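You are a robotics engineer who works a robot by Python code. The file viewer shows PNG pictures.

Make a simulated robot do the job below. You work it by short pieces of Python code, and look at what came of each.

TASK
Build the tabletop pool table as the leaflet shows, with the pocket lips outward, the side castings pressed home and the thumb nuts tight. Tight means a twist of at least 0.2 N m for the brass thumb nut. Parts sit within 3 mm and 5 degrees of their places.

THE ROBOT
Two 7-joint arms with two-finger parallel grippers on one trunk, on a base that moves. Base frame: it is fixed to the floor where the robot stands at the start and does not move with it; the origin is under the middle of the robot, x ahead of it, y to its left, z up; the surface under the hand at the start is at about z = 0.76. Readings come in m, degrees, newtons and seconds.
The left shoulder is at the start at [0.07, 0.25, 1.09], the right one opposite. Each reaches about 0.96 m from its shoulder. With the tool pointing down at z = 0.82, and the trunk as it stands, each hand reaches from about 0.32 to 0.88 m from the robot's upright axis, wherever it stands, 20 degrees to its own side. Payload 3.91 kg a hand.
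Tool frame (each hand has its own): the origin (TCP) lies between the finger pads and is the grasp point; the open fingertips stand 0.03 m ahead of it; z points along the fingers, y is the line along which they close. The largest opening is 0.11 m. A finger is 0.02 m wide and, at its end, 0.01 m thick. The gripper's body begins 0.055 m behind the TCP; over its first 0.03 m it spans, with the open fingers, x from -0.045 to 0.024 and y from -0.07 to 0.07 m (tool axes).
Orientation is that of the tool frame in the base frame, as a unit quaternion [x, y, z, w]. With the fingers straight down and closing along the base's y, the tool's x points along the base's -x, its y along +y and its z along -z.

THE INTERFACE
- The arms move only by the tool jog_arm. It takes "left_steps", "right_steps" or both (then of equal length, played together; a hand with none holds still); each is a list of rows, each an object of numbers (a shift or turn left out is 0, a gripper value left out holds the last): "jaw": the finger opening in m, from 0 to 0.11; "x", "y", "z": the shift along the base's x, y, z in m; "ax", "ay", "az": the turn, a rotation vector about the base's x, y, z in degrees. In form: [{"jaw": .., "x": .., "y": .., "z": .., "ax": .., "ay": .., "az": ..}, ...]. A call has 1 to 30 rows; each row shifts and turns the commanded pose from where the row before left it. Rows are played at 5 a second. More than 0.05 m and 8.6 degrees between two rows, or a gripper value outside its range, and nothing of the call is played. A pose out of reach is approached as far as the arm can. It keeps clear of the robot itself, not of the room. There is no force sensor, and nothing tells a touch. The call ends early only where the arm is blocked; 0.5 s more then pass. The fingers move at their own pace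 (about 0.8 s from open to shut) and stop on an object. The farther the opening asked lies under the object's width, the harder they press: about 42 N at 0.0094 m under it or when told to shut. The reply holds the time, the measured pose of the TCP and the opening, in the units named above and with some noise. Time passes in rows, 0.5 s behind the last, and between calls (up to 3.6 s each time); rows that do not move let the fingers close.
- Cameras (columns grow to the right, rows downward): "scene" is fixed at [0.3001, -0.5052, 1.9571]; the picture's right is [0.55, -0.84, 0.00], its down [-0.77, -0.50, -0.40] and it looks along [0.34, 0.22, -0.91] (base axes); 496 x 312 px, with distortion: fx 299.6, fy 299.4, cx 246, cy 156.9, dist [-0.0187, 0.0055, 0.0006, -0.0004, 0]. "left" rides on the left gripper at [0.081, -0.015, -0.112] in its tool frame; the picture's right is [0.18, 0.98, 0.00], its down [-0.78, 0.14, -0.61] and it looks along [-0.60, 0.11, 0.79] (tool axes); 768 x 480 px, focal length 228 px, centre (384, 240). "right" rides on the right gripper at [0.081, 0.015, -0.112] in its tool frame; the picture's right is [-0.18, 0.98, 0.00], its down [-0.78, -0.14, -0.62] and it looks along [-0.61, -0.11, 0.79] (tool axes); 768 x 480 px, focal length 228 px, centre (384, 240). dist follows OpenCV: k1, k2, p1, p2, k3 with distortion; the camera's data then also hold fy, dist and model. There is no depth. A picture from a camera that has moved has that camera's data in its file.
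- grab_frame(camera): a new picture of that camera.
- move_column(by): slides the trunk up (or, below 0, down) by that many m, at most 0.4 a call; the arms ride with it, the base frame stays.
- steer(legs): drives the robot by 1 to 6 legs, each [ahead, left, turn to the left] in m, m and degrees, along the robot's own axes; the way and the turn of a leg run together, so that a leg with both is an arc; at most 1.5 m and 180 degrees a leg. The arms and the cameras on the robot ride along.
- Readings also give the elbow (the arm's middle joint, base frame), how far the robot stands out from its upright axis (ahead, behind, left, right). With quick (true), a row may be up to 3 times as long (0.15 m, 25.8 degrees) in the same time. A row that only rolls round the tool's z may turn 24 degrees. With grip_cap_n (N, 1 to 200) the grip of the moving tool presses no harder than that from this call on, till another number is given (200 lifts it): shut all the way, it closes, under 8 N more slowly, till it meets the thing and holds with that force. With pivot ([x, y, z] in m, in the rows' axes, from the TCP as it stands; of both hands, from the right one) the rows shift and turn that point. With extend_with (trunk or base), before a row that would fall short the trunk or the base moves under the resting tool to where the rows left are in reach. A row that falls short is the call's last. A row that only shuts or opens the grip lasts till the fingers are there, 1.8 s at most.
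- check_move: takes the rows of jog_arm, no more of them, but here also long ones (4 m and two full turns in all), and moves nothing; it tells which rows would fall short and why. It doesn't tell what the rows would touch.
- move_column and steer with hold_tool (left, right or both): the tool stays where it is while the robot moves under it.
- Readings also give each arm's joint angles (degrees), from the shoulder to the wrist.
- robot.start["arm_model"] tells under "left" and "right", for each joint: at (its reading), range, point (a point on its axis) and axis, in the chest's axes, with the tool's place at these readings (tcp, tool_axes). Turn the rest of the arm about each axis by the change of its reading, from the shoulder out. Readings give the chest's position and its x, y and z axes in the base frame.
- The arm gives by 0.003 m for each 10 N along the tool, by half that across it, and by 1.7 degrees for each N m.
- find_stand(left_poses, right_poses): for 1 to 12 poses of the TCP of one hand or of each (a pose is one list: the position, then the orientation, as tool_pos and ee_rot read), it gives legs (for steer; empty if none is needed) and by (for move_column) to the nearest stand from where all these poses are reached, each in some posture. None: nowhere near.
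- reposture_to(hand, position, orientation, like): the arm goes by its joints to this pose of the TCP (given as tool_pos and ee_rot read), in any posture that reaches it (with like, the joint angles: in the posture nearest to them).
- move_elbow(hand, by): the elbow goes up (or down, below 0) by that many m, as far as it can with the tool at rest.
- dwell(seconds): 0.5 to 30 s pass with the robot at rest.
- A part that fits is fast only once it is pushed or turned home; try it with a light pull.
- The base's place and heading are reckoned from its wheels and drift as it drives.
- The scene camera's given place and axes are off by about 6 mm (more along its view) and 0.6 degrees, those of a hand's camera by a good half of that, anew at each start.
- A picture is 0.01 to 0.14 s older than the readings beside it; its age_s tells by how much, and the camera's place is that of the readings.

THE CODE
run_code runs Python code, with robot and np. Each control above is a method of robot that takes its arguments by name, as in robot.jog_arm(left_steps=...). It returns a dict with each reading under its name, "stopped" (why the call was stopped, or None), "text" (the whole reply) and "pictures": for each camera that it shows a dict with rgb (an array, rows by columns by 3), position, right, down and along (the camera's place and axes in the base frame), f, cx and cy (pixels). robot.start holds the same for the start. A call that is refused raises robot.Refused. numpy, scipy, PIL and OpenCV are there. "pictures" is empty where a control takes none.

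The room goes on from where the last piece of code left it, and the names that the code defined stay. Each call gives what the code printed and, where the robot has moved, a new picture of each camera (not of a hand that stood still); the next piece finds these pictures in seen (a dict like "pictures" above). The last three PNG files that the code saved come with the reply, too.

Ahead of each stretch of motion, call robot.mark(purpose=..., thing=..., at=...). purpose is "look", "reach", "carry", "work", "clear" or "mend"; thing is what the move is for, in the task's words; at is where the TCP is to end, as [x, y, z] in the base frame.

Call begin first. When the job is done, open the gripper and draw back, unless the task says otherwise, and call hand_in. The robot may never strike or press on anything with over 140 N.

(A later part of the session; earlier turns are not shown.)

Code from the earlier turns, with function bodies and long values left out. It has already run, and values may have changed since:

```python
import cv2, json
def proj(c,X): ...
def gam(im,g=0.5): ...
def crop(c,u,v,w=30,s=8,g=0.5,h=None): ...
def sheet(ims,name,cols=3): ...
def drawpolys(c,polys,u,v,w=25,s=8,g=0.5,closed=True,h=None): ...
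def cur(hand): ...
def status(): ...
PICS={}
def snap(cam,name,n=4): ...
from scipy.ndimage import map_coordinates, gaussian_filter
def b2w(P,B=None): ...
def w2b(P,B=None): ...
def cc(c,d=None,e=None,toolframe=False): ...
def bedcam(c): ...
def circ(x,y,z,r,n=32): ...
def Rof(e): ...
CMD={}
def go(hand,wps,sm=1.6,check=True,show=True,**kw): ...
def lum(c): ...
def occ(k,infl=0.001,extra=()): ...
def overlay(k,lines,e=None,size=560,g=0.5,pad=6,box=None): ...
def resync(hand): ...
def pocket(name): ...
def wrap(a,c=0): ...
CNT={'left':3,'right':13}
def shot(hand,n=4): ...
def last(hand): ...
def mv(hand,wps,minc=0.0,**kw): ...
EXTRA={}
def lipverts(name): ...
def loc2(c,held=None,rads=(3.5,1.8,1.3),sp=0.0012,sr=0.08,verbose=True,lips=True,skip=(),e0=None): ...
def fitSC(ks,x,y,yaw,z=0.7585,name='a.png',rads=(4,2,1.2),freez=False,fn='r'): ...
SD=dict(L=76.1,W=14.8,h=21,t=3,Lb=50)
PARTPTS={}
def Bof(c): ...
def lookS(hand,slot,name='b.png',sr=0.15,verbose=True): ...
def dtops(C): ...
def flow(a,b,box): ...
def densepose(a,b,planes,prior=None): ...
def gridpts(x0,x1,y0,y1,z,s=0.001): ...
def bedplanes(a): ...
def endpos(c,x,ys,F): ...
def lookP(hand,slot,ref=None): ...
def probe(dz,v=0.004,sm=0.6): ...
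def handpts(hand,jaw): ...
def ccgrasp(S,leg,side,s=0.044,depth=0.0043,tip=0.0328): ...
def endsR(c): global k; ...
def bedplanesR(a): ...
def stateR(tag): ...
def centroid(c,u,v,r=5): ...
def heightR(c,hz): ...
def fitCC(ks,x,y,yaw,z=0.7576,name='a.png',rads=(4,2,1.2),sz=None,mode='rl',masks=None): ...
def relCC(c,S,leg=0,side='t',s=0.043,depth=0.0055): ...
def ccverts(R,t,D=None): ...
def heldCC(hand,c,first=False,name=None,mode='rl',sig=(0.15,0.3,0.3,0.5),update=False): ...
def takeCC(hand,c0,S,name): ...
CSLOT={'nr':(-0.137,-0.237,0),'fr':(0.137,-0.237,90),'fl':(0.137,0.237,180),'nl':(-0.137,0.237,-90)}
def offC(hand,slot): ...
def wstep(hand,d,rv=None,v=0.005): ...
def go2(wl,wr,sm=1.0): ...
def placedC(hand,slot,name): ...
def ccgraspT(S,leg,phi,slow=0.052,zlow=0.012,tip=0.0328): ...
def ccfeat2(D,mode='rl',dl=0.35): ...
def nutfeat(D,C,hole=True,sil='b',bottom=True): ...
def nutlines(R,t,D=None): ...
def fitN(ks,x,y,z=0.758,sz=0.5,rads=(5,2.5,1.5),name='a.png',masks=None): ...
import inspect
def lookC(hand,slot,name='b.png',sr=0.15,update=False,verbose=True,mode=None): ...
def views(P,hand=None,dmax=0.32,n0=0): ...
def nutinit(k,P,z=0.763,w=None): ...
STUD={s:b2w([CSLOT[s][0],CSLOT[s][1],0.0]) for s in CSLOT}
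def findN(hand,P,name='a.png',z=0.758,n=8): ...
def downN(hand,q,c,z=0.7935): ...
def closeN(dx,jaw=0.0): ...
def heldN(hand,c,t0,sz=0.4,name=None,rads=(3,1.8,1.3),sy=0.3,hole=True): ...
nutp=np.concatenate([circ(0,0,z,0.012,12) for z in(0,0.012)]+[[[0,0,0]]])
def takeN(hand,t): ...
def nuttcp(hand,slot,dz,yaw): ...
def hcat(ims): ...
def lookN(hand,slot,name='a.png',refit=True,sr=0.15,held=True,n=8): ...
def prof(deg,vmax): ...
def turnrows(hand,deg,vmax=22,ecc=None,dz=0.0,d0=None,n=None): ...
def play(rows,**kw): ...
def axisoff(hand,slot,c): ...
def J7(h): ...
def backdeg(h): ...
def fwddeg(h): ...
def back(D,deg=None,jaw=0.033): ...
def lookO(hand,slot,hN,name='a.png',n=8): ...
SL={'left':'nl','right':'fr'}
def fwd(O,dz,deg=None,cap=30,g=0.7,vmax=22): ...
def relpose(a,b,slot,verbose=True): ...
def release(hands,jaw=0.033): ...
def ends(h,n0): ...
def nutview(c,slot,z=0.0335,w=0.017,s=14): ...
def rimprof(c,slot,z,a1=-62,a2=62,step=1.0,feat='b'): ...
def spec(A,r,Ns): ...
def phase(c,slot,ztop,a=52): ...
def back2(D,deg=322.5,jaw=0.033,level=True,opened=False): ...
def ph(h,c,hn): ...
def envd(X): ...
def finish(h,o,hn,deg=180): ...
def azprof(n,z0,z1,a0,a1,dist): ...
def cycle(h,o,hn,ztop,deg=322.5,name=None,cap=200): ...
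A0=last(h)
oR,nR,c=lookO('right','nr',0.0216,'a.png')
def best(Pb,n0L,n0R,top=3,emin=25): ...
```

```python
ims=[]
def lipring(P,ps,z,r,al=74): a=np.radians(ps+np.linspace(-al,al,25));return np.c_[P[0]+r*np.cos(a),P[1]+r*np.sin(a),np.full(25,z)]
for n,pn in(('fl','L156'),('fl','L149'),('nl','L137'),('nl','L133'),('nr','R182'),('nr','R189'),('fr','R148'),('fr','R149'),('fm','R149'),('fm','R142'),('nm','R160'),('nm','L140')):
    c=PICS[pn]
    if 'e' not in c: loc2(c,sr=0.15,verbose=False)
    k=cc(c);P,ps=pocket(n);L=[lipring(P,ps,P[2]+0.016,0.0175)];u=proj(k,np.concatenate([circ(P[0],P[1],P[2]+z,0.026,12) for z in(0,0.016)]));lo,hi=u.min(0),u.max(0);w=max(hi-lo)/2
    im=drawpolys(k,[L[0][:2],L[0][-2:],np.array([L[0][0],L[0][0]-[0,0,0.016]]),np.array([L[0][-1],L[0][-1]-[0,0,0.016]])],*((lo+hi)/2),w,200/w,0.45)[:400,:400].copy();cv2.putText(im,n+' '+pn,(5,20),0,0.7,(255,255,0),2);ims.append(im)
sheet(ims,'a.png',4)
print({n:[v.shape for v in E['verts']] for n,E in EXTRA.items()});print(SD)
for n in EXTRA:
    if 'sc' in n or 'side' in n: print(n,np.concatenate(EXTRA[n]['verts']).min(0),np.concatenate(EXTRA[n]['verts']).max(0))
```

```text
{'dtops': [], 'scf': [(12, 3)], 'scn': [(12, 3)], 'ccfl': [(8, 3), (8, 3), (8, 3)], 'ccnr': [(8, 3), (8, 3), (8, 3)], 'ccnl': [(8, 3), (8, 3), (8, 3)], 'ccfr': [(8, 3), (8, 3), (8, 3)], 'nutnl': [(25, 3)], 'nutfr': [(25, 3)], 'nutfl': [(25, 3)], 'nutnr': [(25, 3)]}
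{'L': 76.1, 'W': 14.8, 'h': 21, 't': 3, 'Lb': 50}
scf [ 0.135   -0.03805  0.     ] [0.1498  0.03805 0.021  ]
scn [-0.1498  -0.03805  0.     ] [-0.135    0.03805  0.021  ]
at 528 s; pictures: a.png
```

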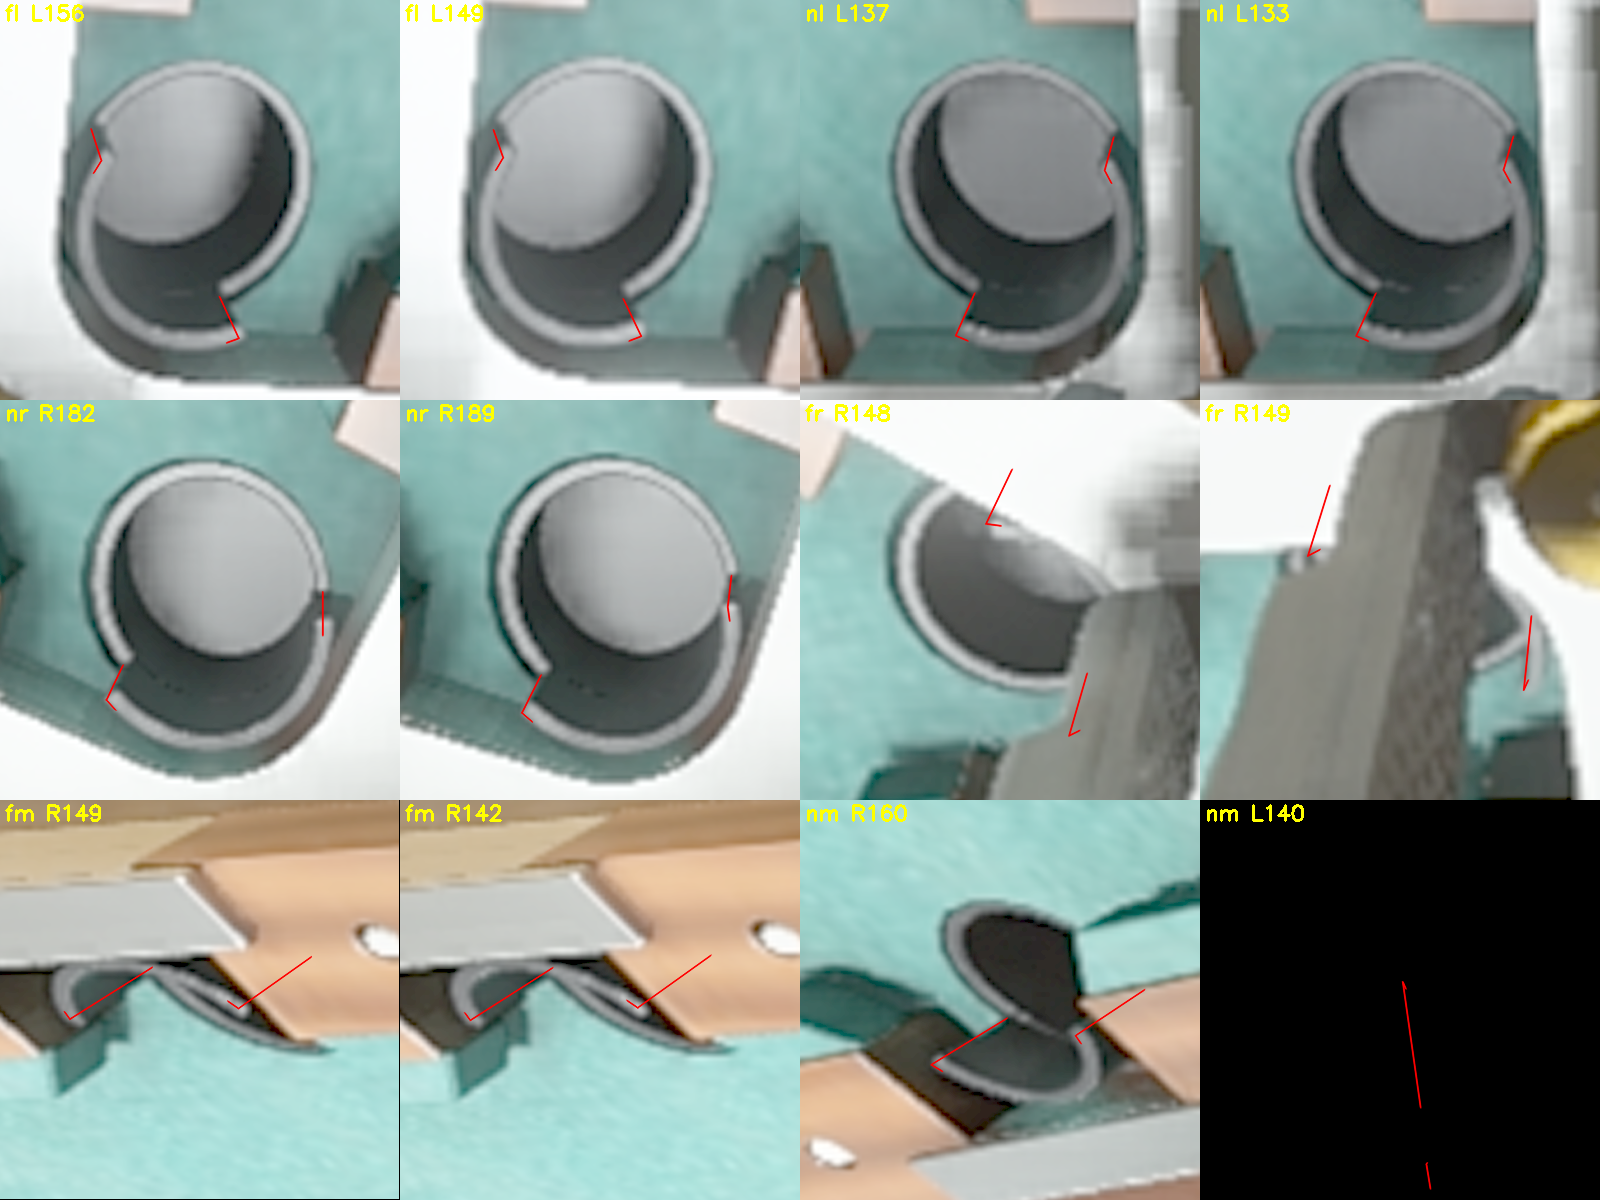

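```python
PARTPTS['right']=None;EXTRA['nutnr']=dict(verts=[nutp*[1.04,1.04,1.08]+[CSLOT['nr'][0],CSLOT['nr'][1],0.021]])
c0=last('right')
for p,y in(([0.62,-0.50,1.02],-10),([0.64,-0.52,1.02],0),([0.66,-0.54,1.02],10),([0.66,-0.54,1.02],30),([0.62,-0.54,1.02],30),([0.64,-0.54,1.0],20)):
    c=dict(c0);c.pop('e');c['tool']=(np.array(p),Rof([y,0,0]));c['gap']=0.08;k=cc(c);M=occ(k,0.001);o=[]
    for n,Pb in(('fr',[0.105,-0.205,0.008]),('scf',[0.142,0,0.02]),('scn',[-0.142,0,0.02]),('nutfr',[0.137,-0.237,0.03])):
        u=proj(k,b2w(circ(Pb[0],Pb[1],Pb[2],0.022,8)));ok=(u[:,0]>0)&(u[:,0]<767)&(u[:,1]>0)&(u[:,1]<479);o.append((n,u.mean(0).round().tolist(),int(ok.sum()),int(M[u[ok,1].astype(int),u[ok,0].astype(int)].astype(bool).sum())))
    print(p,y,o)
```

```text
[0.62, -0.5, 1.02] -10 [('fr', [460.0, 181.0], 8, 1), ('scf', [637.0, 160.0], 8, 0), ('scn', [819.0, -385.0], 0, 0), ('nutfr', [444.0, 215.0], 8, 5)]
[0.64, -0.52, 1.02] 0 [('fr', [466.0, 177.0], 8, 1), ('scf', [628.0, 183.0], 8, 0), ('scn', [887.0, -302.0], 0, 0), ('nutfr', [445.0, 209.0], 8, 5)]
[0.66, -0.54, 1.02] 10 [('fr', [475.0, 176.0], 8, 0), ('scf', [618.0, 207.0], 8, 0), ('scn', [911.0, -191.0], 0, 0), ('nutfr', [450.0, 205.0], 8, 5)]
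[0.66, -0.54, 1.02] 30 [('fr', [455.0, 202.0], 8, 6), ('scf', [550.0, 262.0], 8, 3), ('scn', [779.0, 64.0], 4, 0), ('nutfr', [427.0, 221.0], 8, 1)]
[0.62, -0.54, 1.02] 30 [('fr', [442.0, 224.0], 8, 4), ('scf', [533.0, 278.0], 8, 8), ('scn', [728.0, 108.0], 8, 0), ('nutfr', [415.0, 242.0], 8, 0)]
[0.64, -0.54, 1.0] 20 [('fr', [464.0, 210.0], 8, 6), ('scf', [583.0, 256.0], 8, 0), ('scn', [846.0, -11.0], 0, 0), ('nutfr', [437.0, 234.0], 8, 3)]
at 528 s; pictures: none, as the robot has not moved
```

```python
resync('right');print(CMD['right']);yr=wrap(0,CMD['right'][3]+150)
wr=[dict(d=[0,0,0.03],v=0.015),dict(p=[0.55,-0.47,0.97],e=[yr-85,0,0],jaw=0.05,w=8.2),dict(p=[0.66,-0.545,1.02],e=[yr,0,0],jaw=0.075,w=8.2)]
robot.mark(purpose='clear',thing='pool table',at=[0.66,-0.545,1.02])
mv('right',wr,minc=-0.001)
c=shot('right',12);k=loc2(c,sr=0.15,verbose=2)
P,ps=pocket('fr');L=[lipring(P,ps,P[2]+0.016,0.0175)];u=proj(k,np.concatenate([circ(P[0],P[1],P[2]+z,0.03,12) for z in(0,0.016)]));lo,hi=u.min(0),u.max(0);w=max(hi-lo)/2
im=drawpolys(k,[L[0][:2],L[0][-2:],np.array([L[0][0],L[0][0]-[0,0,0.016]]),np.array([L[0][-1],L[0][-1]-[0,0,0.016]])],*((lo+hi)/2),w,280/w,0.45)
s=snap('scene','Sfin',12);sheet([im,crop(s,228,178,80,5,0.8,h=70)],'a.png',2)
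```

```text
[   0.4527   -0.4453    0.8839 -152.09      0.08     -0.14      0.033 ]
clear: {'tip-stud': (12.2, 0), 'tip-cast': (1.8, 0), 'tip-nut': (3.7, 0), 'finger-stud': (18.4, 0), 'finger-nut': (13.8, 0), 'elbow-door': (21.8, 14)} of 24
right [ 0.6599 -0.5445  1.0194] [ 0.   -0.23  0.46] gap 0.0753 | meas-cmd mm [-0.1  0.5 -0.6] deg [0.46 0.23 0.  ] | elb [0.3008, -0.5865, 1.119] q [94.1, 96.0, -79.8, 100.4, 92.8, -104.2, 9.5] t 533.1
loc 271 [-0.08 -0.02  0.03] [0.65 0.05 0.1 ] sd [0.49 0.19 0.58] mad 0.14 {'cloth': (27, 0.21), 'spot': (12, 0.24), 'fr': (92, 0.15), 'fl': (53, 0.12), 'r': (87, 0.13)}
at 533 s; pictures: scene, right, a.png
```

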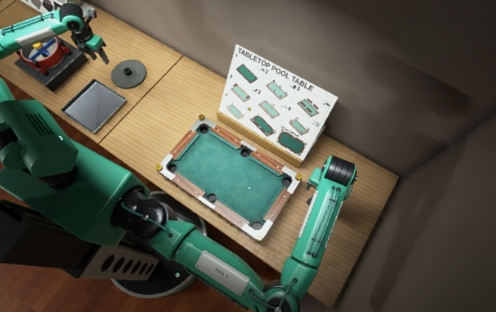

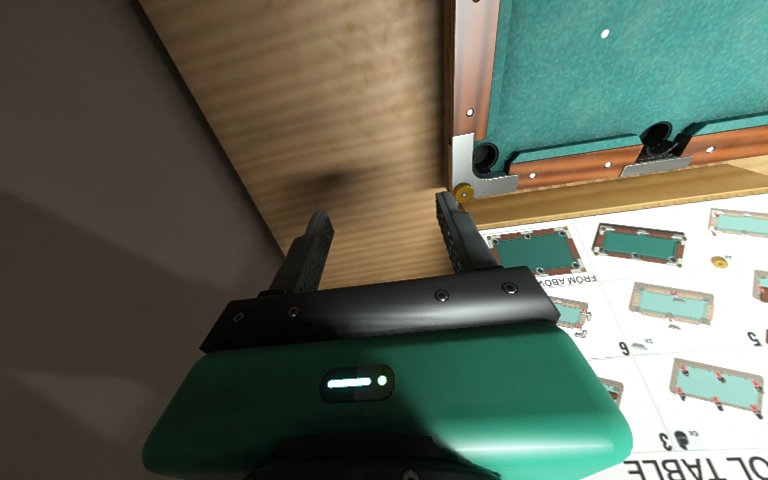

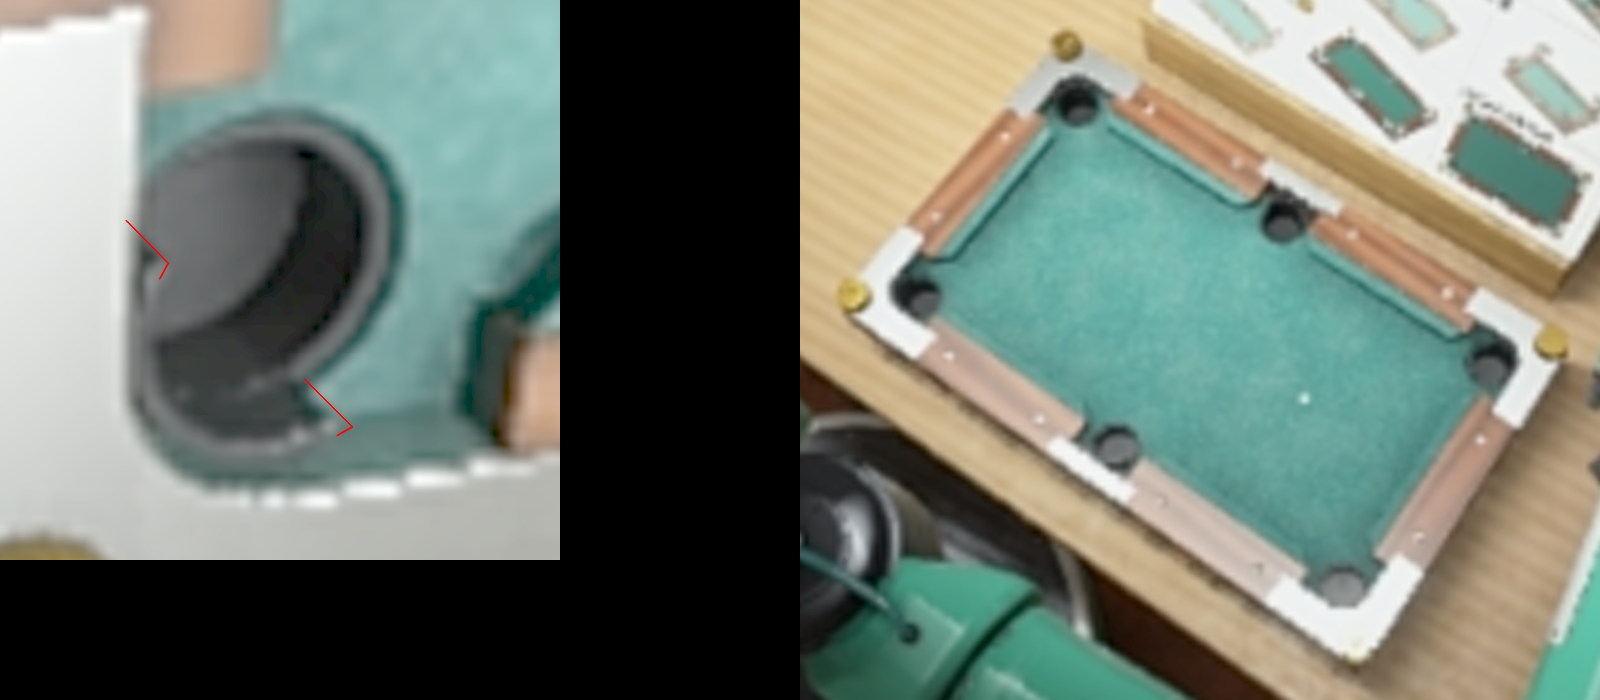

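```python
def lipview(c,n,z=0.016,w=0.026,s=7):
    if 'e' not in c: loc2(c,sr=0.15,verbose=False)
    k=cc(c);P,ps=pocket(n);m=int(2*w*1e3*s);g=(np.arange(m)-m/2+0.5)/s/1e3;a=np.radians(ps);up=np.array([np.cos(a),np.sin(a),0]);rt=np.array([np.sin(a),-np.cos(a),0])
    X=P+[0,0,z]+g[None,:,None]*rt-g[:,None,None]*up;u=proj(k,X.reshape(-1,3)).reshape(m,m,2).astype(np.float32);im=gam(cv2.remap(c['rgb'],u[...,0],u[...,1],cv2.INTER_CUBIC),0.45).copy()
    for t in(-79,-74,-69,69,74,79):
        b=np.radians(t);cv2.line(im,(int(m/2+19*s*np.sin(b)),int(m/2-19*s*np.cos(b))),(int(m/2+23*s*np.sin(b)),int(m/2-23*s*np.cos(b))),(255,0,0),1)
    cv2.drawMarker(im,(m//2,m//2),(255,0,0),cv2.MARKER_CROSS,10,1);return im
ims=[]
for n,pn in(('fr','R%d'%CNT['right']),('fm','R%d'%CNT['right']),('fl','L156'),('nl','L137'),('nr','R189'),('nm','R160'),('nm','L116'),('fm','R142')):
    im=lipview(PICS[pn],n);cv2.putText(im,n+' '+pn,(5,20),0,0.7,(255,255,0),2);ims.append(im)
sheet(ims,'a.png',4)
for nm,sg,names in(('far',1,['R%d'%CNT['right'],'R142','R138','R144']),('near',-1,['R160','R159','R165','L116','L113'])):
    for pn in names:
        try: print(nm,pn,end=' ');fitSC([bedcam(PICS[pn])],sg*0.1424,0,90,z=0,name=None,rads=(2.5,1.5),freez=True)
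        except Exception as e: print('ERR',e)
```

```text
far R190 side casting [140.36  -5.15  89.96   3.5 ] (0.12, 48)
far R142 side casting [141.9    0.37  90.08   0.55] (0.08, 42)
far R138 side casting [141.65   1.15  90.02   0.09] (0.11, 39)
far R144 side casting [141.91   0.15  90.01   0.51] (0.11, 40)
near R160 side casting [-139.65  -10.72   90.19    5.49] (0.13, 53)
near R159 side casting [-139.32  -11.76   90.18    6.25] (0.11, 54)
near R165 side casting [-140.4    -8.37   90.09    3.91] (0.09, 52)
near L116 side casting [-138.26   10.71   89.1     5.16] (0.28, 41)
near L113 side casting [-138.     10.26   89.25    5.06] (0.33, 40)
at 533 s; pictures: a.png
```

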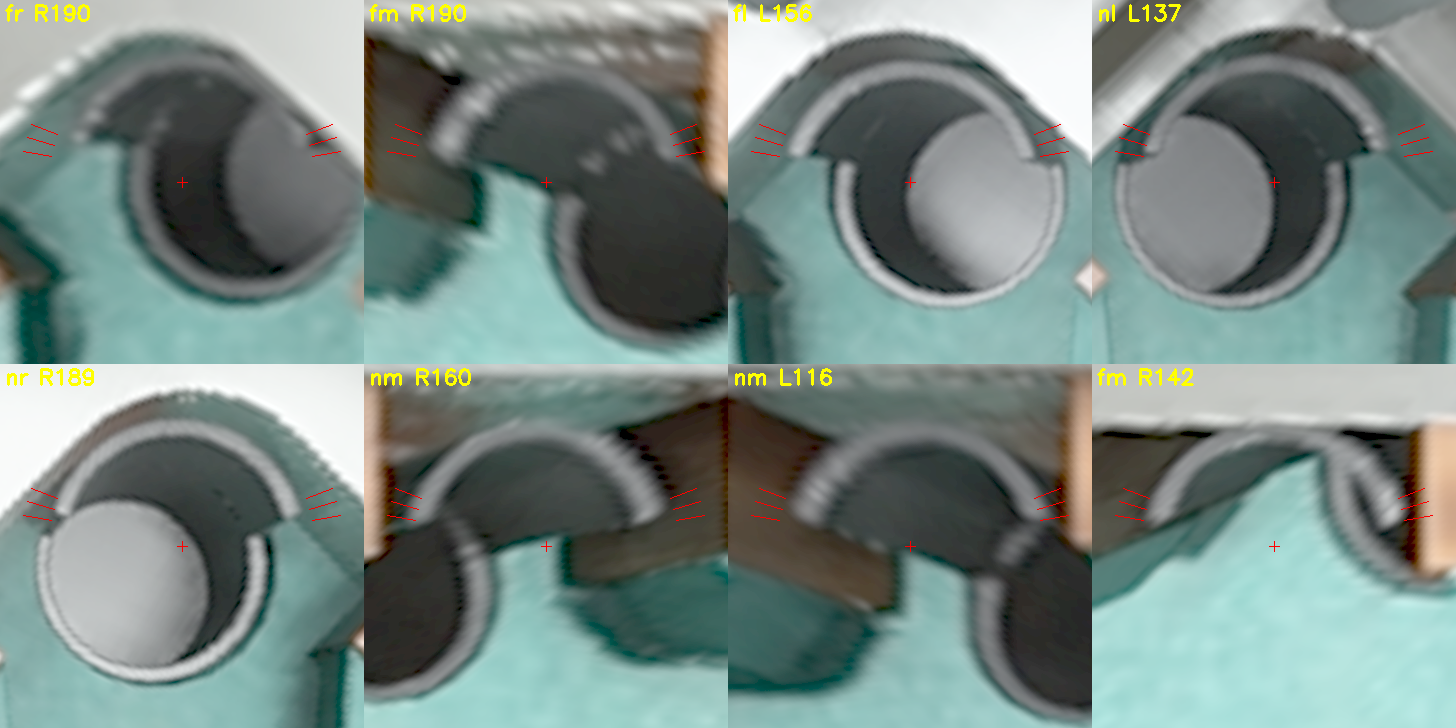

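```python
fitSC([bedcam(PICS[n]) for n in('R160','R165','L116','L113')],-0.1424,0,90,z=0,name='a.png',rads=(2.5,1.5),freez=True)
print(best([0.142,0,0.021],105,127)[:30])
Lf=[n for d,n,e in best([0.142,0,0.021],100,999) if 'e' in PICS[n]][:3];print(Lf)
fitSC([bedcam(PICS[n]) for n in['R190','R142']+Lf[:2]],0.1424,0,90,z=0,name='b.png',rads=(2.5,1.5),freez=True)
k=cc(PICS['R190']);P,ps=pocket('fr');L=[lipring(P,ps,P[2]+0.016,0.0163),lipring(P,ps+180,P[2],0.0163,106)]
sheet([overlay(k,L,None,size=600,g=0.45,pad=8)],'c.png',1)
```

```text
side casting [-143.1    -0.09   89.82   -0.31] (0.21, 161)
[(0.297, 'R142', 29), (0.297, 'R149', 29), (0.298, 'R144', 29), (0.299, 'R138', 29), (0.299, 'R140', 29), (0.304, 'R135', 30), (0.304, 'R136', 30), (0.306, 'R134', 30), (0.307, 'R133', 31), (0.309, 'R132', 31), (0.315, 'R130', 33), (0.315, 'R131', 33), (0.45, 'R190', 38)]
['L101', 'L100']
side casting [142.04   0.94  89.9    0.38] (0.22, 162)
at 533 s; pictures: a.png, b.png, c.png
```

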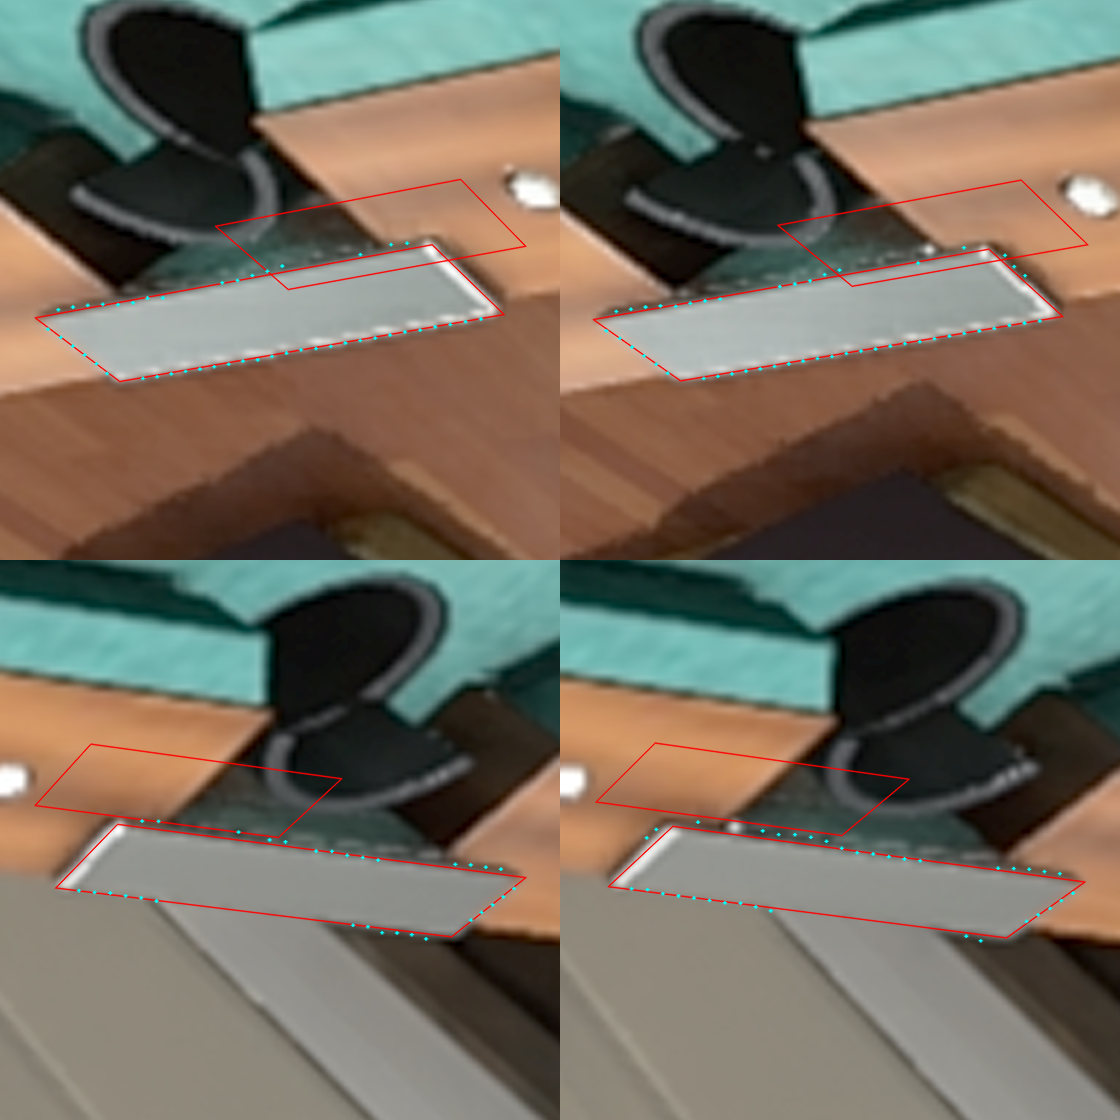

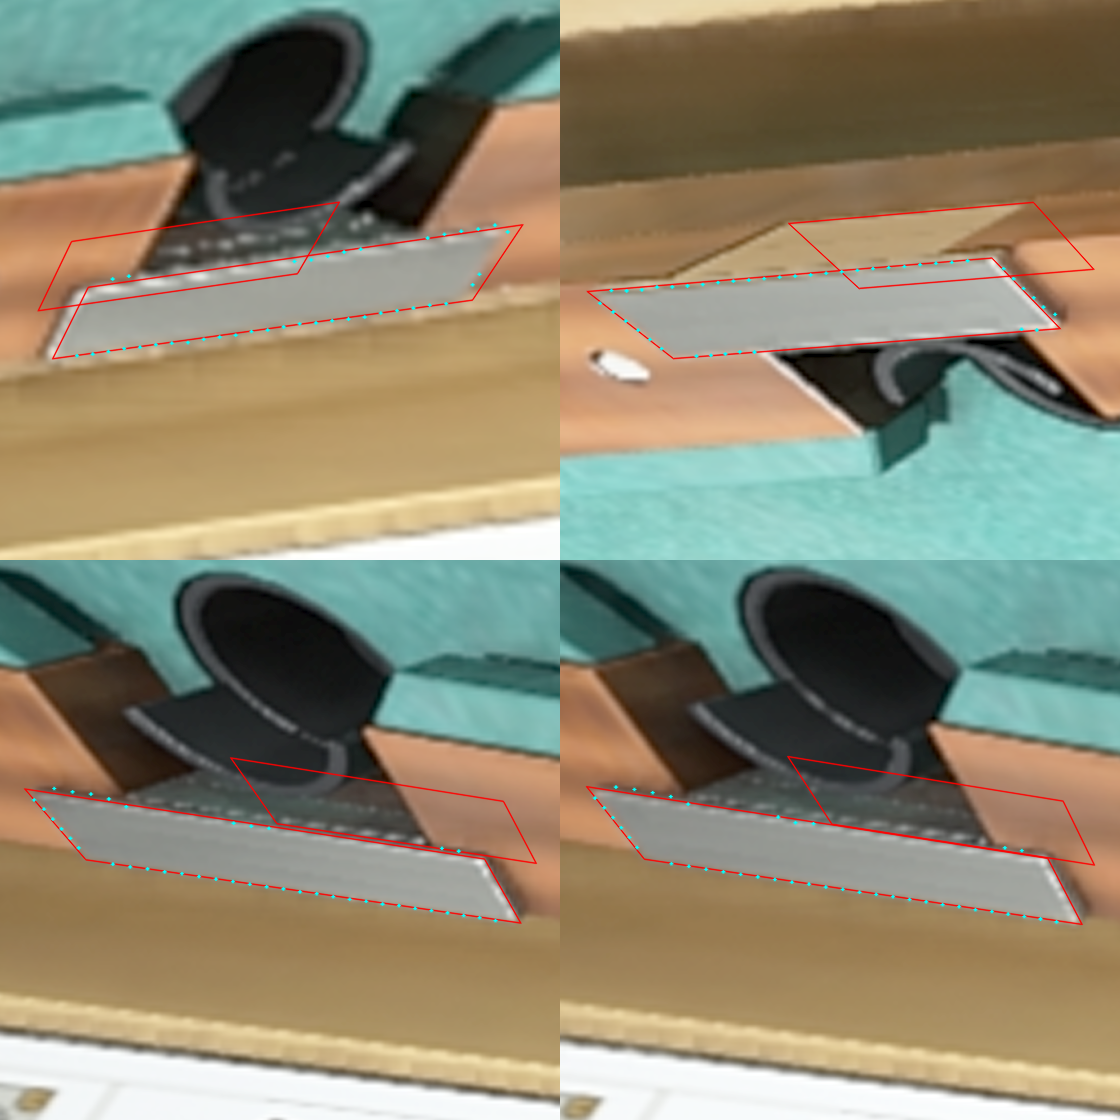

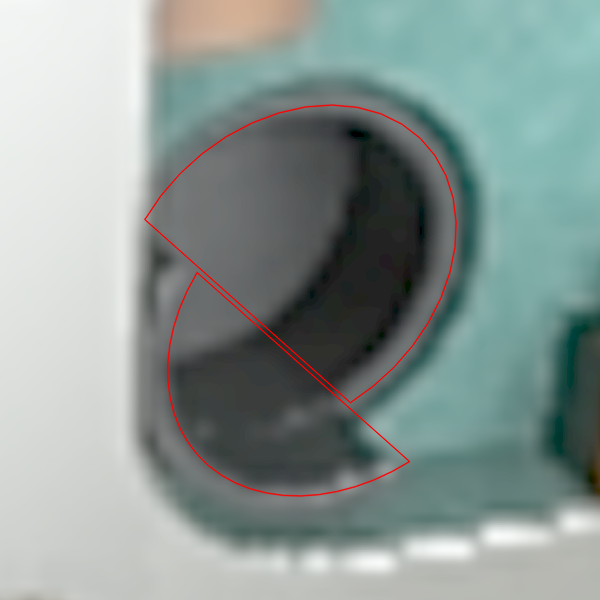

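```python
def linerfit(c,n,name=None):
    k=cc(c);P,ps=pocket(n);I=gaussian_filter(lum(c),0.5);out=[];L=[];C=k['position'];a0=np.degrees(np.arctan2(P[1]-C[1],P[0]-C[0]))
    def samp(X): u=proj(k,X);return map_coordinates(I,[u[:,1],u[:,0]],order=3)
    g=np.arange(-3,3.01,0.1)/1e3
    for nm,z,mid,al in(('lip',0.016,ps,62),('rim',0.0,ps+180,85),('floor',-0.024,a0,55)):
        bst=(-1e9,)
        for dx in g:
            for dy in g:
                Q=P+[dx,dy,0]
                if nm=='floor': s=(samp(lipring(Q,mid,P[2]+z,0.0143,al))-samp(lipring(Q,mid,P[2]+z,0.0157,al))).mean()
                else: s=np.sqrt(np.abs(samp(lipring(Q,mid,P[2]+z,0.0163,al)))).mean()*10-5*np.sqrt(np.abs(samp(lipring(Q,mid,P[2]+z,0.0143,al)))).mean()-(5*np.sqrt(np.abs(samp(lipring(Q,mid,P[2]+z,0.0183,al)))).mean())
                if s>bst[0]: bst=(s,dx,dy)
        out.append((nm,round(bst[1]*1e3,1),round(bst[2]*1e3,1)));L.append(lipring(P+[bst[1],bst[2],0],mid,P[2]+z,0.015 if nm=='floor' else 0.0163,al))
    print(n,out,'view',np.round((P-C)[:2]/(C[2]-P[2]),2));return overlay(k,L,None,size=420,g=0.45,pad=8)
c2=shot('right',30);loc2(c2,sr=0.15)
sheet([linerfit(c2,'fr'),linerfit(PICS['L156'],'fl'),linerfit(PICS['L137'],'nl'),linerfit(PICS['R189'],'nr')],'a.png',4)
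```

```text
loc 270 [-0.07 -0.02  0.03] [0.65 0.03 0.09] sd [0.49 0.19 0.58] mad 0.14 
fr [('lip', np.float64(0.2), np.float64(-0.8)), ('rim', np.float64(-0.3), np.float64(-0.9)), ('floor', np.float64(1.0), np.float64(-0.7))] view [0.4  0.37]
fl [('lip', np.float64(0.1), np.float64(-0.3)), ('rim', np.float64(-1.2), np.float64(-1.2)), ('floor', np.float64(-0.7), np.float64(0.5))] view [-0.2  0.3]
nl [('lip', np.float64(-1.2), np.float64(-0.2)), ('rim', np.float64(0.2), np.float64(-1.3)), ('floor', np.float64(0.4), np.float64(0.3))] view [0.19 0.32]
nr [('lip', np.float64(0.0), np.float64(-1.0)), ('rim', np.float64(0.9), np.float64(0.3)), ('floor', np.float64(-0.8), np.float64(-0.4))] view [-0.3   0.05]
at 533 s; pictures: a.png
```

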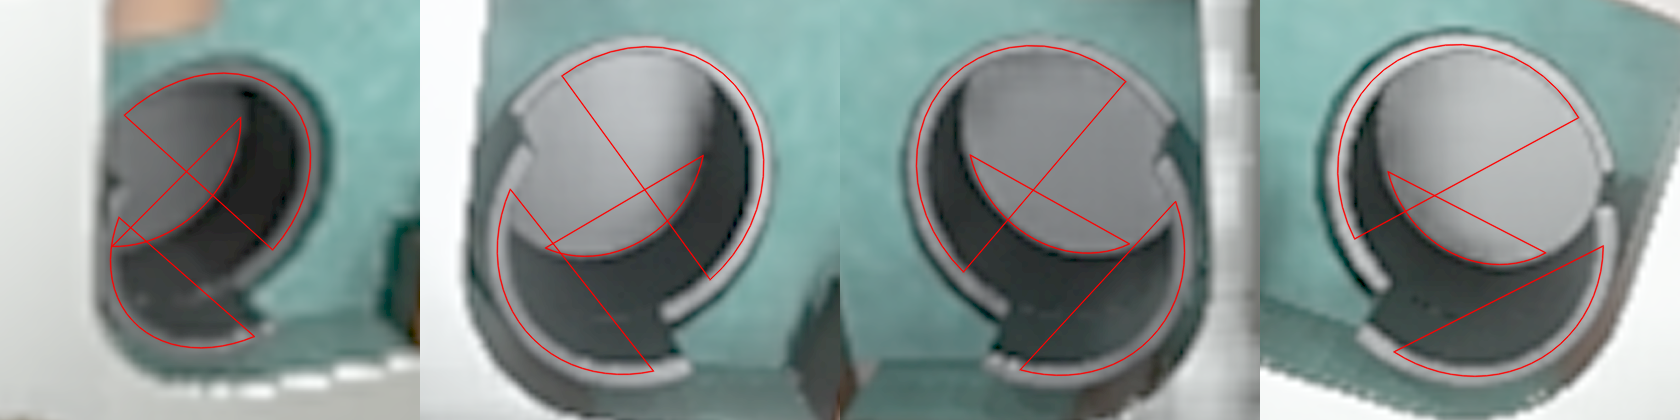

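```python
for h,slot,n0,n1 in(('left','nl',127,141),('right','fr',137,156),('left','fl',149,162),('right','nr',162,189)):
    o=[]
    for i in range(n0,n1+1):
        c=PICS[h[0].upper()+str(i)];j=c['q'][6]*(1 if h=='right' else -1)
        if 'e' in c and 150<j<164 and np.linalg.norm(c['tool'][0][:2]-STUD[slot][:2])<0.01:
            A,r,con=rimprof(c,slot,0.0335,-35,35);o.append((i,'shut' if c['gap']<0.03 else 'open',round(float((np.median(r)-12.2)/0.68),2)))
    print(slot,o)
s=snap('scene','Sfin2',12);s0=robot.start['pictures']['scene']
sheet([cv2.resize(s0['rgb'],None,fx=2,fy=2,interpolation=cv2.INTER_CUBIC),cv2.resize(s['rgb'].astype(np.uint8),None,fx=2,fy=2,interpolation=cv2.INTER_CUBIC)],'a.png',2);status()
```

```text
nl [(127, 'shut', 2.82), (129, 'shut', 1.69), (131, 'shut', 0.99), (133, 'shut', 0.31), (135, 'shut', 0.01), (136, 'shut', 0.0), (137, 'open', -0.12), (138, 'open', -0.12), (140, 'shut', -0.66), (141, 'shut', -0.64)]
fr [(137, 'shut', 2.6), (139, 'shut', 1.92), (141, 'shut', 1.28), (143, 'shut', 0.25), (145, 'shut', -0.14), (146, 'shut', -0.14), (147, 'open', -0.25), (148, 'open', -0.25), (150, 'shut', -0.38), (151, 'shut', -0.39)]
fl [(151, 'shut', 2.15), (153, 'shut', 1.55), (155, 'shut', 0.8), (157, 'shut', -0.07), (159, 'shut', -0.21), (160, 'shut', -0.23), (161, 'open', -0.5), (162, 'open', -0.49)]
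nr [(162, 'shut', 2.01), (163, 'shut', 2.0), (164, 'open', 1.96), (166, 'shut', 0.96), (167, 'shut', 0.93), (168, 'open', 0.98), (170, 'shut', -0.11), (171, 'shut', -0.13), (172, 'open', -0.36), (174, 'shut', -0.77), (176, 'shut', -1.43), (177, 'shut', -1.43), (178, 'open', -1.54), (179, 'open', -1.48), (181, 'shut', -1.43), (182, 'shut', -1.41), (183, 'open', -1.21), (184, 'open', -1.22), (185, 'shut', -1.44)]
left [0.6796 0.4702 1.02  ] [-169.9     0.02    0.23] gap 0.0498 q [104.4, 68.1, -92.8, 111.9, 99.0, -97.5, -130.3] elb [0.3829, 0.6902, 1.1582]
right [ 0.6599 -0.5445  1.0194] [ 0.   -0.23  0.46] gap 0.0753 q [94.1, 96.0, -79.8, 100.4, 92.8, -104.2, 9.5] elb [0.3008, -0.5865, 1.119]
t 533.1 chest [0.2024, 0.0574, 1.1181] base [0.2012, 0.0613, 4.8] out [0.618, 0.29, 0.687, 0.709]
at 533 s; pictures: a.png
```

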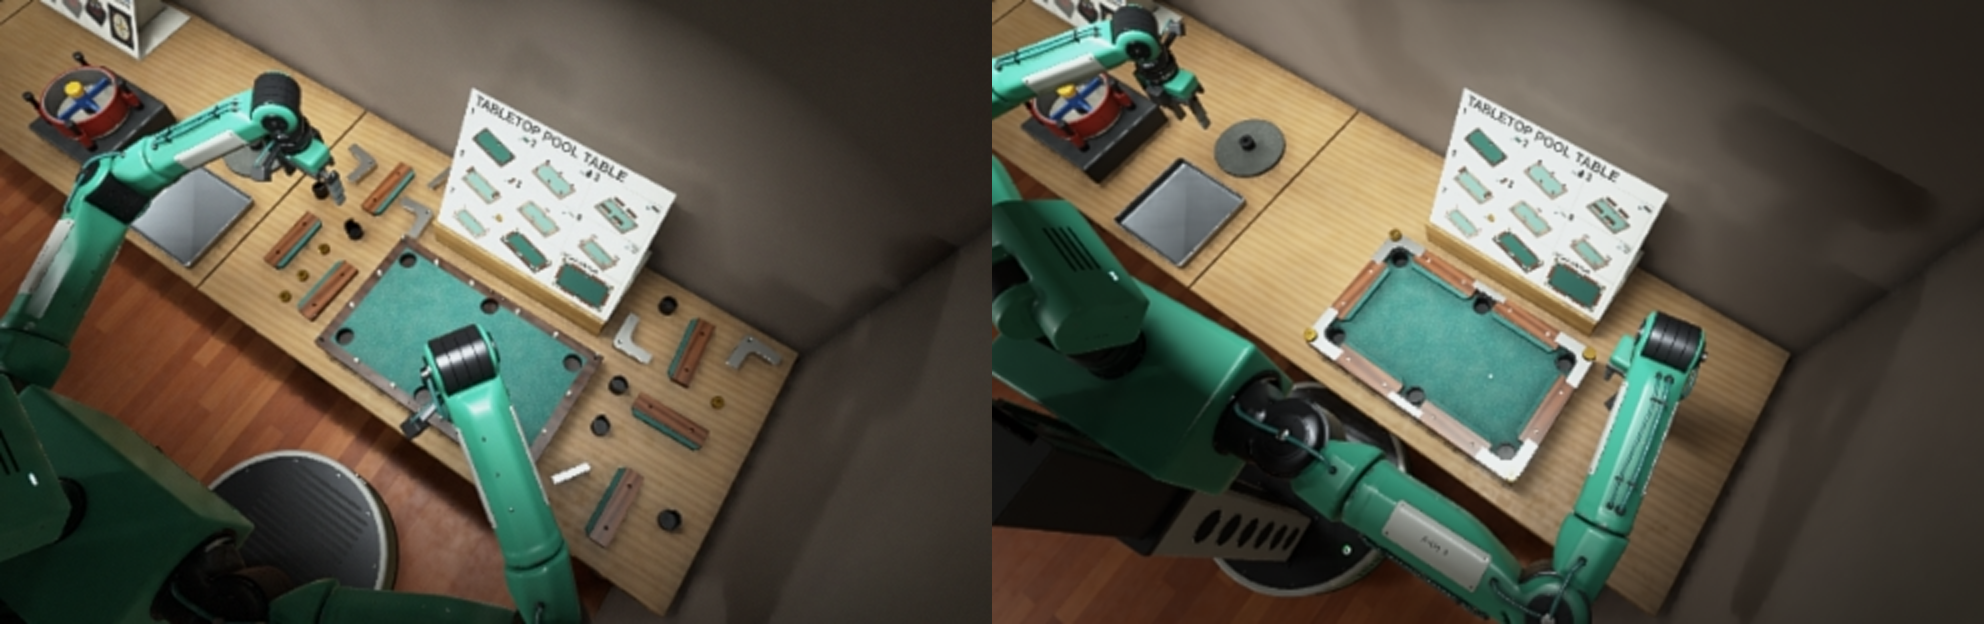

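```python
SL['left']='fl';resync('left');print(CMD['left']);yl=wrap(-58,CMD['left'][3]+110)
pl=STUD['fl']+[0,0,0.082]
wl=[dict(p=[0.73,0.10,0.965],e=[yl-15,0,0],jaw=0.042,w=8.2),dict(p=pl+[0,0,0.015],e=[yl,0,0],v=0.025),dict(p=pl,v=0.012)]
robot.mark(purpose='reach',thing='far-left brass thumb nut',at=[float(v) for v in STUD['fl']+[0,0,0.056]])
mv('left',wl)
oL,nL,c=lookO('left','fl',0.0225,'a.png')
```

```text
[   0.6796    0.4702    1.02   -169.9       0.02      0.23      0.05  ]
clear: {'tip-nut': (15.0, 19)} of 20
left [0.7401 0.0239 0.9099] [-58.31  -0.54  -0.44] gap 0.0423 | meas-cmd mm [ 2.   0.1 -0.1] deg [ 0.23  0.66 -0.31] | elb [0.6419, 0.3797, 1.1604] q [96.3, 7.5, -100.0, 91.3, 96.4, -80.9, 19.5] t 537.9
loc 198 [-0.26 -0.23  0.12] [-0.98  1.96  1.18] sd [0.14 0.12 0.39] mad 0.15 
left axis-stud, tcp height [ 0.63  1.94 83.05] nut [-0.02 -0.01 21.16] (0.2, 52) e [-58.19  -0.21  -0.37] J7 19.5
at 538 s; pictures: scene, left, a.png
```

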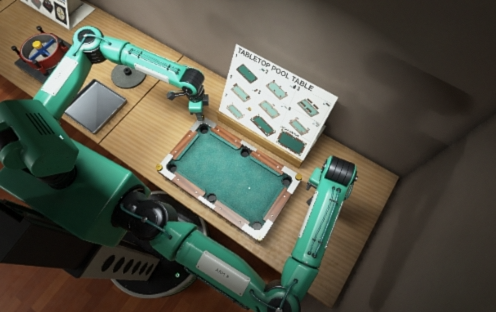

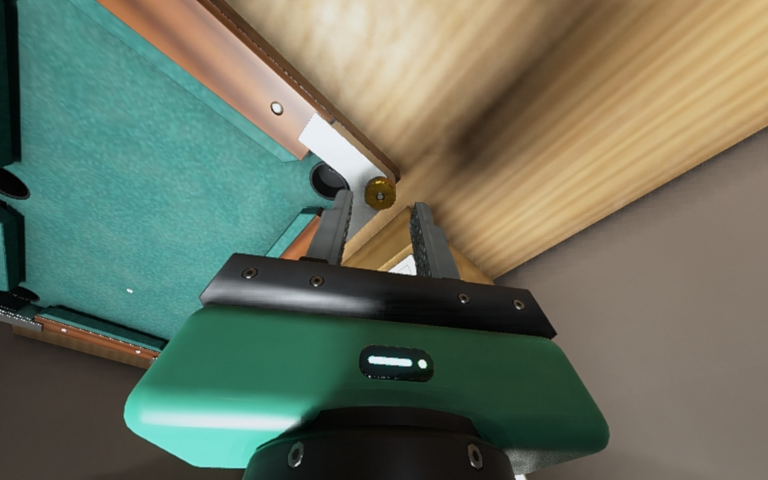

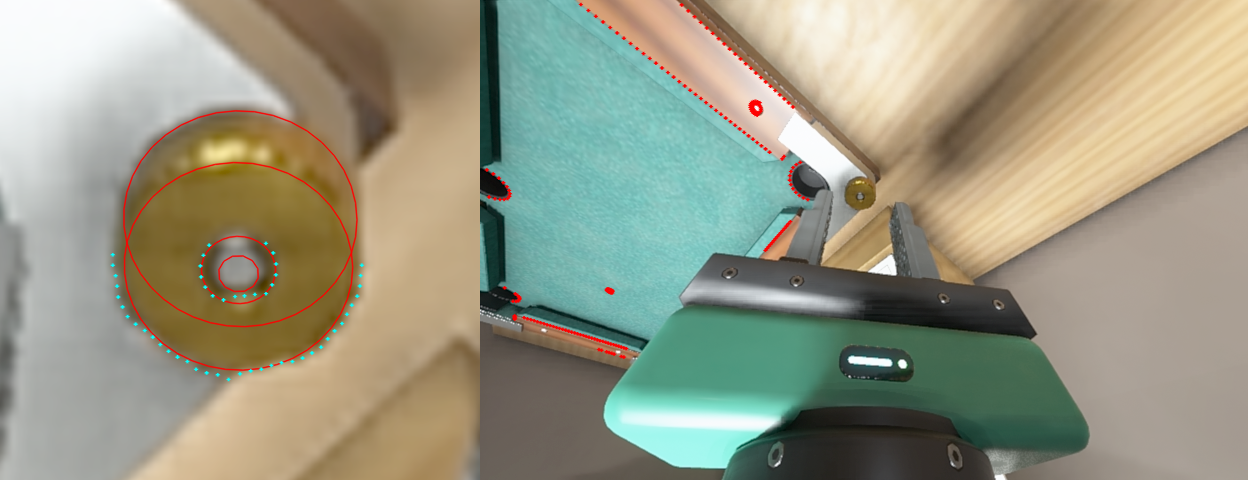

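```python
resync('left');dz=0.0568-oL[2]
go('left',[dict(d=[-oL[0]*0.8,-oL[1]*0.8,dz*0.5],v=0.008,jaw=0.036),dict(d=[0,0,dz*0.5],v=0.005)],sm=1.0,check=False)
oL,nL,c=lookO('left','fl',0.0225,'a.png');ph('left',c,0.0225)
```

```text
left [0.7384 0.0226 0.8843] [-57.9   -0.5   -0.28] gap 0.0355 | meas-cmd mm [-1.2  0.3  0.7] deg [ 0.05 -0.16  0.41] | elb [0.6441, 0.3759, 1.1454] q [94.8, 6.9, -102.1, 90.9, 95.1, -78.6, 20.3] t 539.4
loc 159 [0.25 0.09 0.08] [-0.01  0.04  1.65] sd [0.13 0.14 0.36] mad 0.12 
left axis-stud, tcp height [-0.19 -0.99 57.92] nut [ 0.04  0.05 22.21] (0.22, 54) e [-57.82  -0.76  -0.22] J7 20.3
    left knurl world 0.7 hand 13.5 amp 0.08 res 0.19 r 11.99
at 539 s; pictures: scene, left, a.png
```

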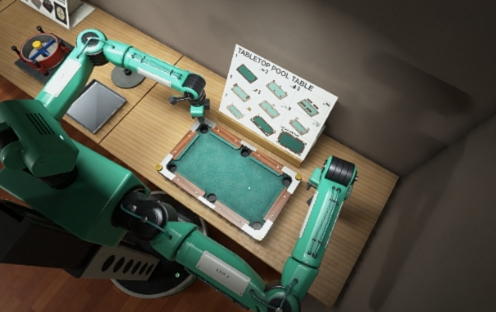

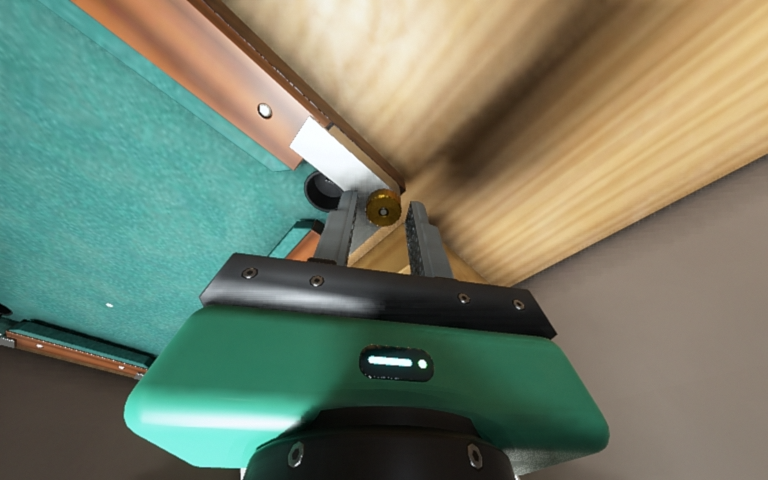

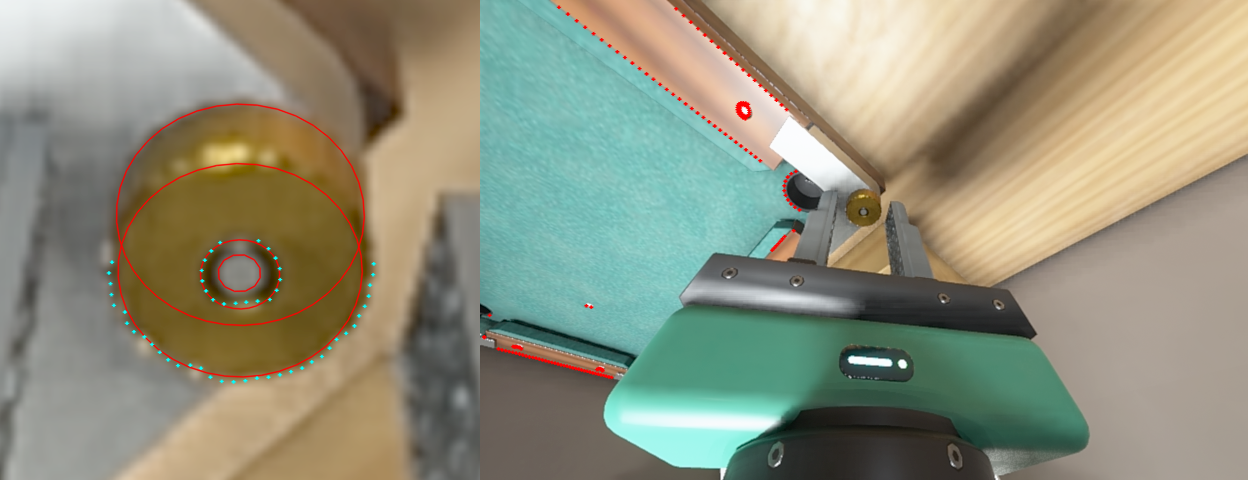

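```python
robot.mark(purpose='work',thing='far-left brass thumb nut',at=[float(v) for v in STUD['fl']+[0,0,0.056]])
h='left';A0=last(h)
play({h:[dict(x=0.0001,y=0.0007,z=-0.0012,jaw=0.031),dict(x=0.0,jaw=0.028),{'jaw':0.0},{'x':0.0}]},grip_cap_n=200)
A=shot(h,12);loc2(A,sr=0.15,verbose=False);print('close',end=' ');relpose(A0,A,'fl')
play({h:turnrows(h,-7,4)})
B=shot(h,12);loc2(B,sr=0.15,verbose=False);print('turn',end=' ');relpose(A,B,'fl');ph(h,A,0.0222);ph(h,B,0.0222)
```

```text
left [0.7377 0.0239 0.8822] [-57.9   -0.56  -0.18] gap 0.0227 q [94.7, 6.8, -102.3, 91.0, 94.7, -78.6, 20.4]
close rel rot [ 0.289 -0.233 -0.032] shift [-0.17  1.07 -1.91] n 12458 cost 0.22 | loc [ 0.24 -0.12 -0.12 -0.03  1.   -1.98]
left [0.738  0.0234 0.8821] [-64.17  -0.45  -0.15] gap 0.0228 q [94.3, 6.9, -101.9, 90.9, 94.5, -78.8, 14.1]
turn rel rot [-0.227  0.166 -6.074] shift [ 0.43 -0.29  0.3 ] n 12383 cost 1.20 | loc [-0.29  0.3  -6.15  0.45 -0.35  0.17]
    left knurl world 0.3 hand 13.3 amp 0.08 res 0.25 r 12.02
    left knurl world 10.5 hand 14.6 amp 0.11 res 0.13 r 12.23
at 541 s; pictures: scene, left
```

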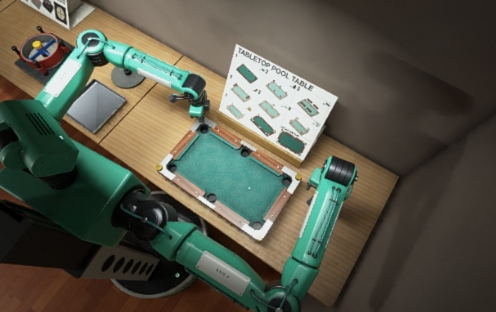

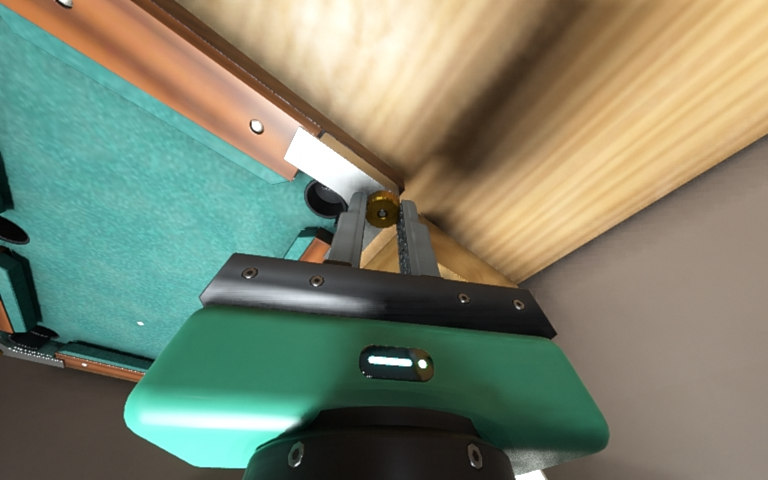

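```python
tq=release(['left']);oL,nL,c=lookO('left','fl',0.0222,None);ph('left',c,0.0222);cmid=c
p,R=cur(h);ax=-R.apply([0,0,1]);deg=175;tail=[11,8,6,4,3,2,1.5];m=deg-sum(tail)-8;k_=int(np.ceil(m/16));P=[8]+[m/k_]*k_+tail
rows=[dict(x=float(-0.5*oL[0]),y=float(-0.5*oL[1]),jaw=0.029),{'jaw':0.0}]+[dict(ax=float(-a*ax[0]),ay=float(-a*ax[1]),az=float(-a*ax[2])) for a in P]
play({h:rows},grip_cap_n=200)
oL,nL,c=lookO('left','fl',0.0222,'a.png',n=12)
for n in('L155','L157','L159','L161'): print(n,end='');ph('left',PICS[n],0.0225)
ph('left',c,0.0225)
```

```text
left [0.7392 0.0234 0.8831] [-65.09  -0.58  -0.37] gap 0.0326 q [94.3, 7.0, -101.8, 90.9, 94.5, -79.0, 13.1]
left J7 14.1 13.1 rel rot [ 0.057  0.069 -1.039] shift [0.33 1.27 0.08] n 11445 cost 0.32 | loc [ 0.05  0.14 -1.02  0.44  1.28 -0.08]
   twist ~ 0.61 N m
loc 218 [ 0.24  0.25 -0.03] [0.06 1.18 0.95] sd [0.14 0.1  0.27] mad 0.10 
left axis-stud, tcp height [ 0.54  1.   56.02] nut [ 0.04  0.04 22.34] (0.15, 52) e [-65.13  -0.9   -0.5 ] J7 13.1
    left knurl world 10.3 hand 0.5 amp 0.19 res 0.18 r 12.33
left [0.7384 0.0227 0.8818] [120.41   1.26   0.33] gap 0.0225 q [92.0, 7.1, -99.0, 90.6, 92.5, -82.1, -161.4]
loc 234 [-0.13  0.    0.03] [0.7  0.1  2.67] sd [0.12 0.14 0.3 ] mad 0.26 
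left axis-stud, tcp height [ 0.6  -0.54 56.44] nut [ 0.03  0.02 22.77] (0.19, 40) e [120.43   1.15   0.4 ] J7 -161.4
L155    left knurl world 5.3 hand 5.8 amp 0.17 res 0.12 r 12.96
L157    left knurl world 11.9 hand 12.5 amp 0.19 res 0.12 r 12.24
L159    left knurl world 11.5 hand 11.2 amp 0.15 res 0.15 r 12.33
L161    left knurl world 10.3 hand 10.7 amp 0.20 res 0.12 r 12.17
    left knurl world 6.6 hand 6.2 amp 0.19 res 0.13 r 12.42
at 546 s; pictures: scene, left, a.png
```

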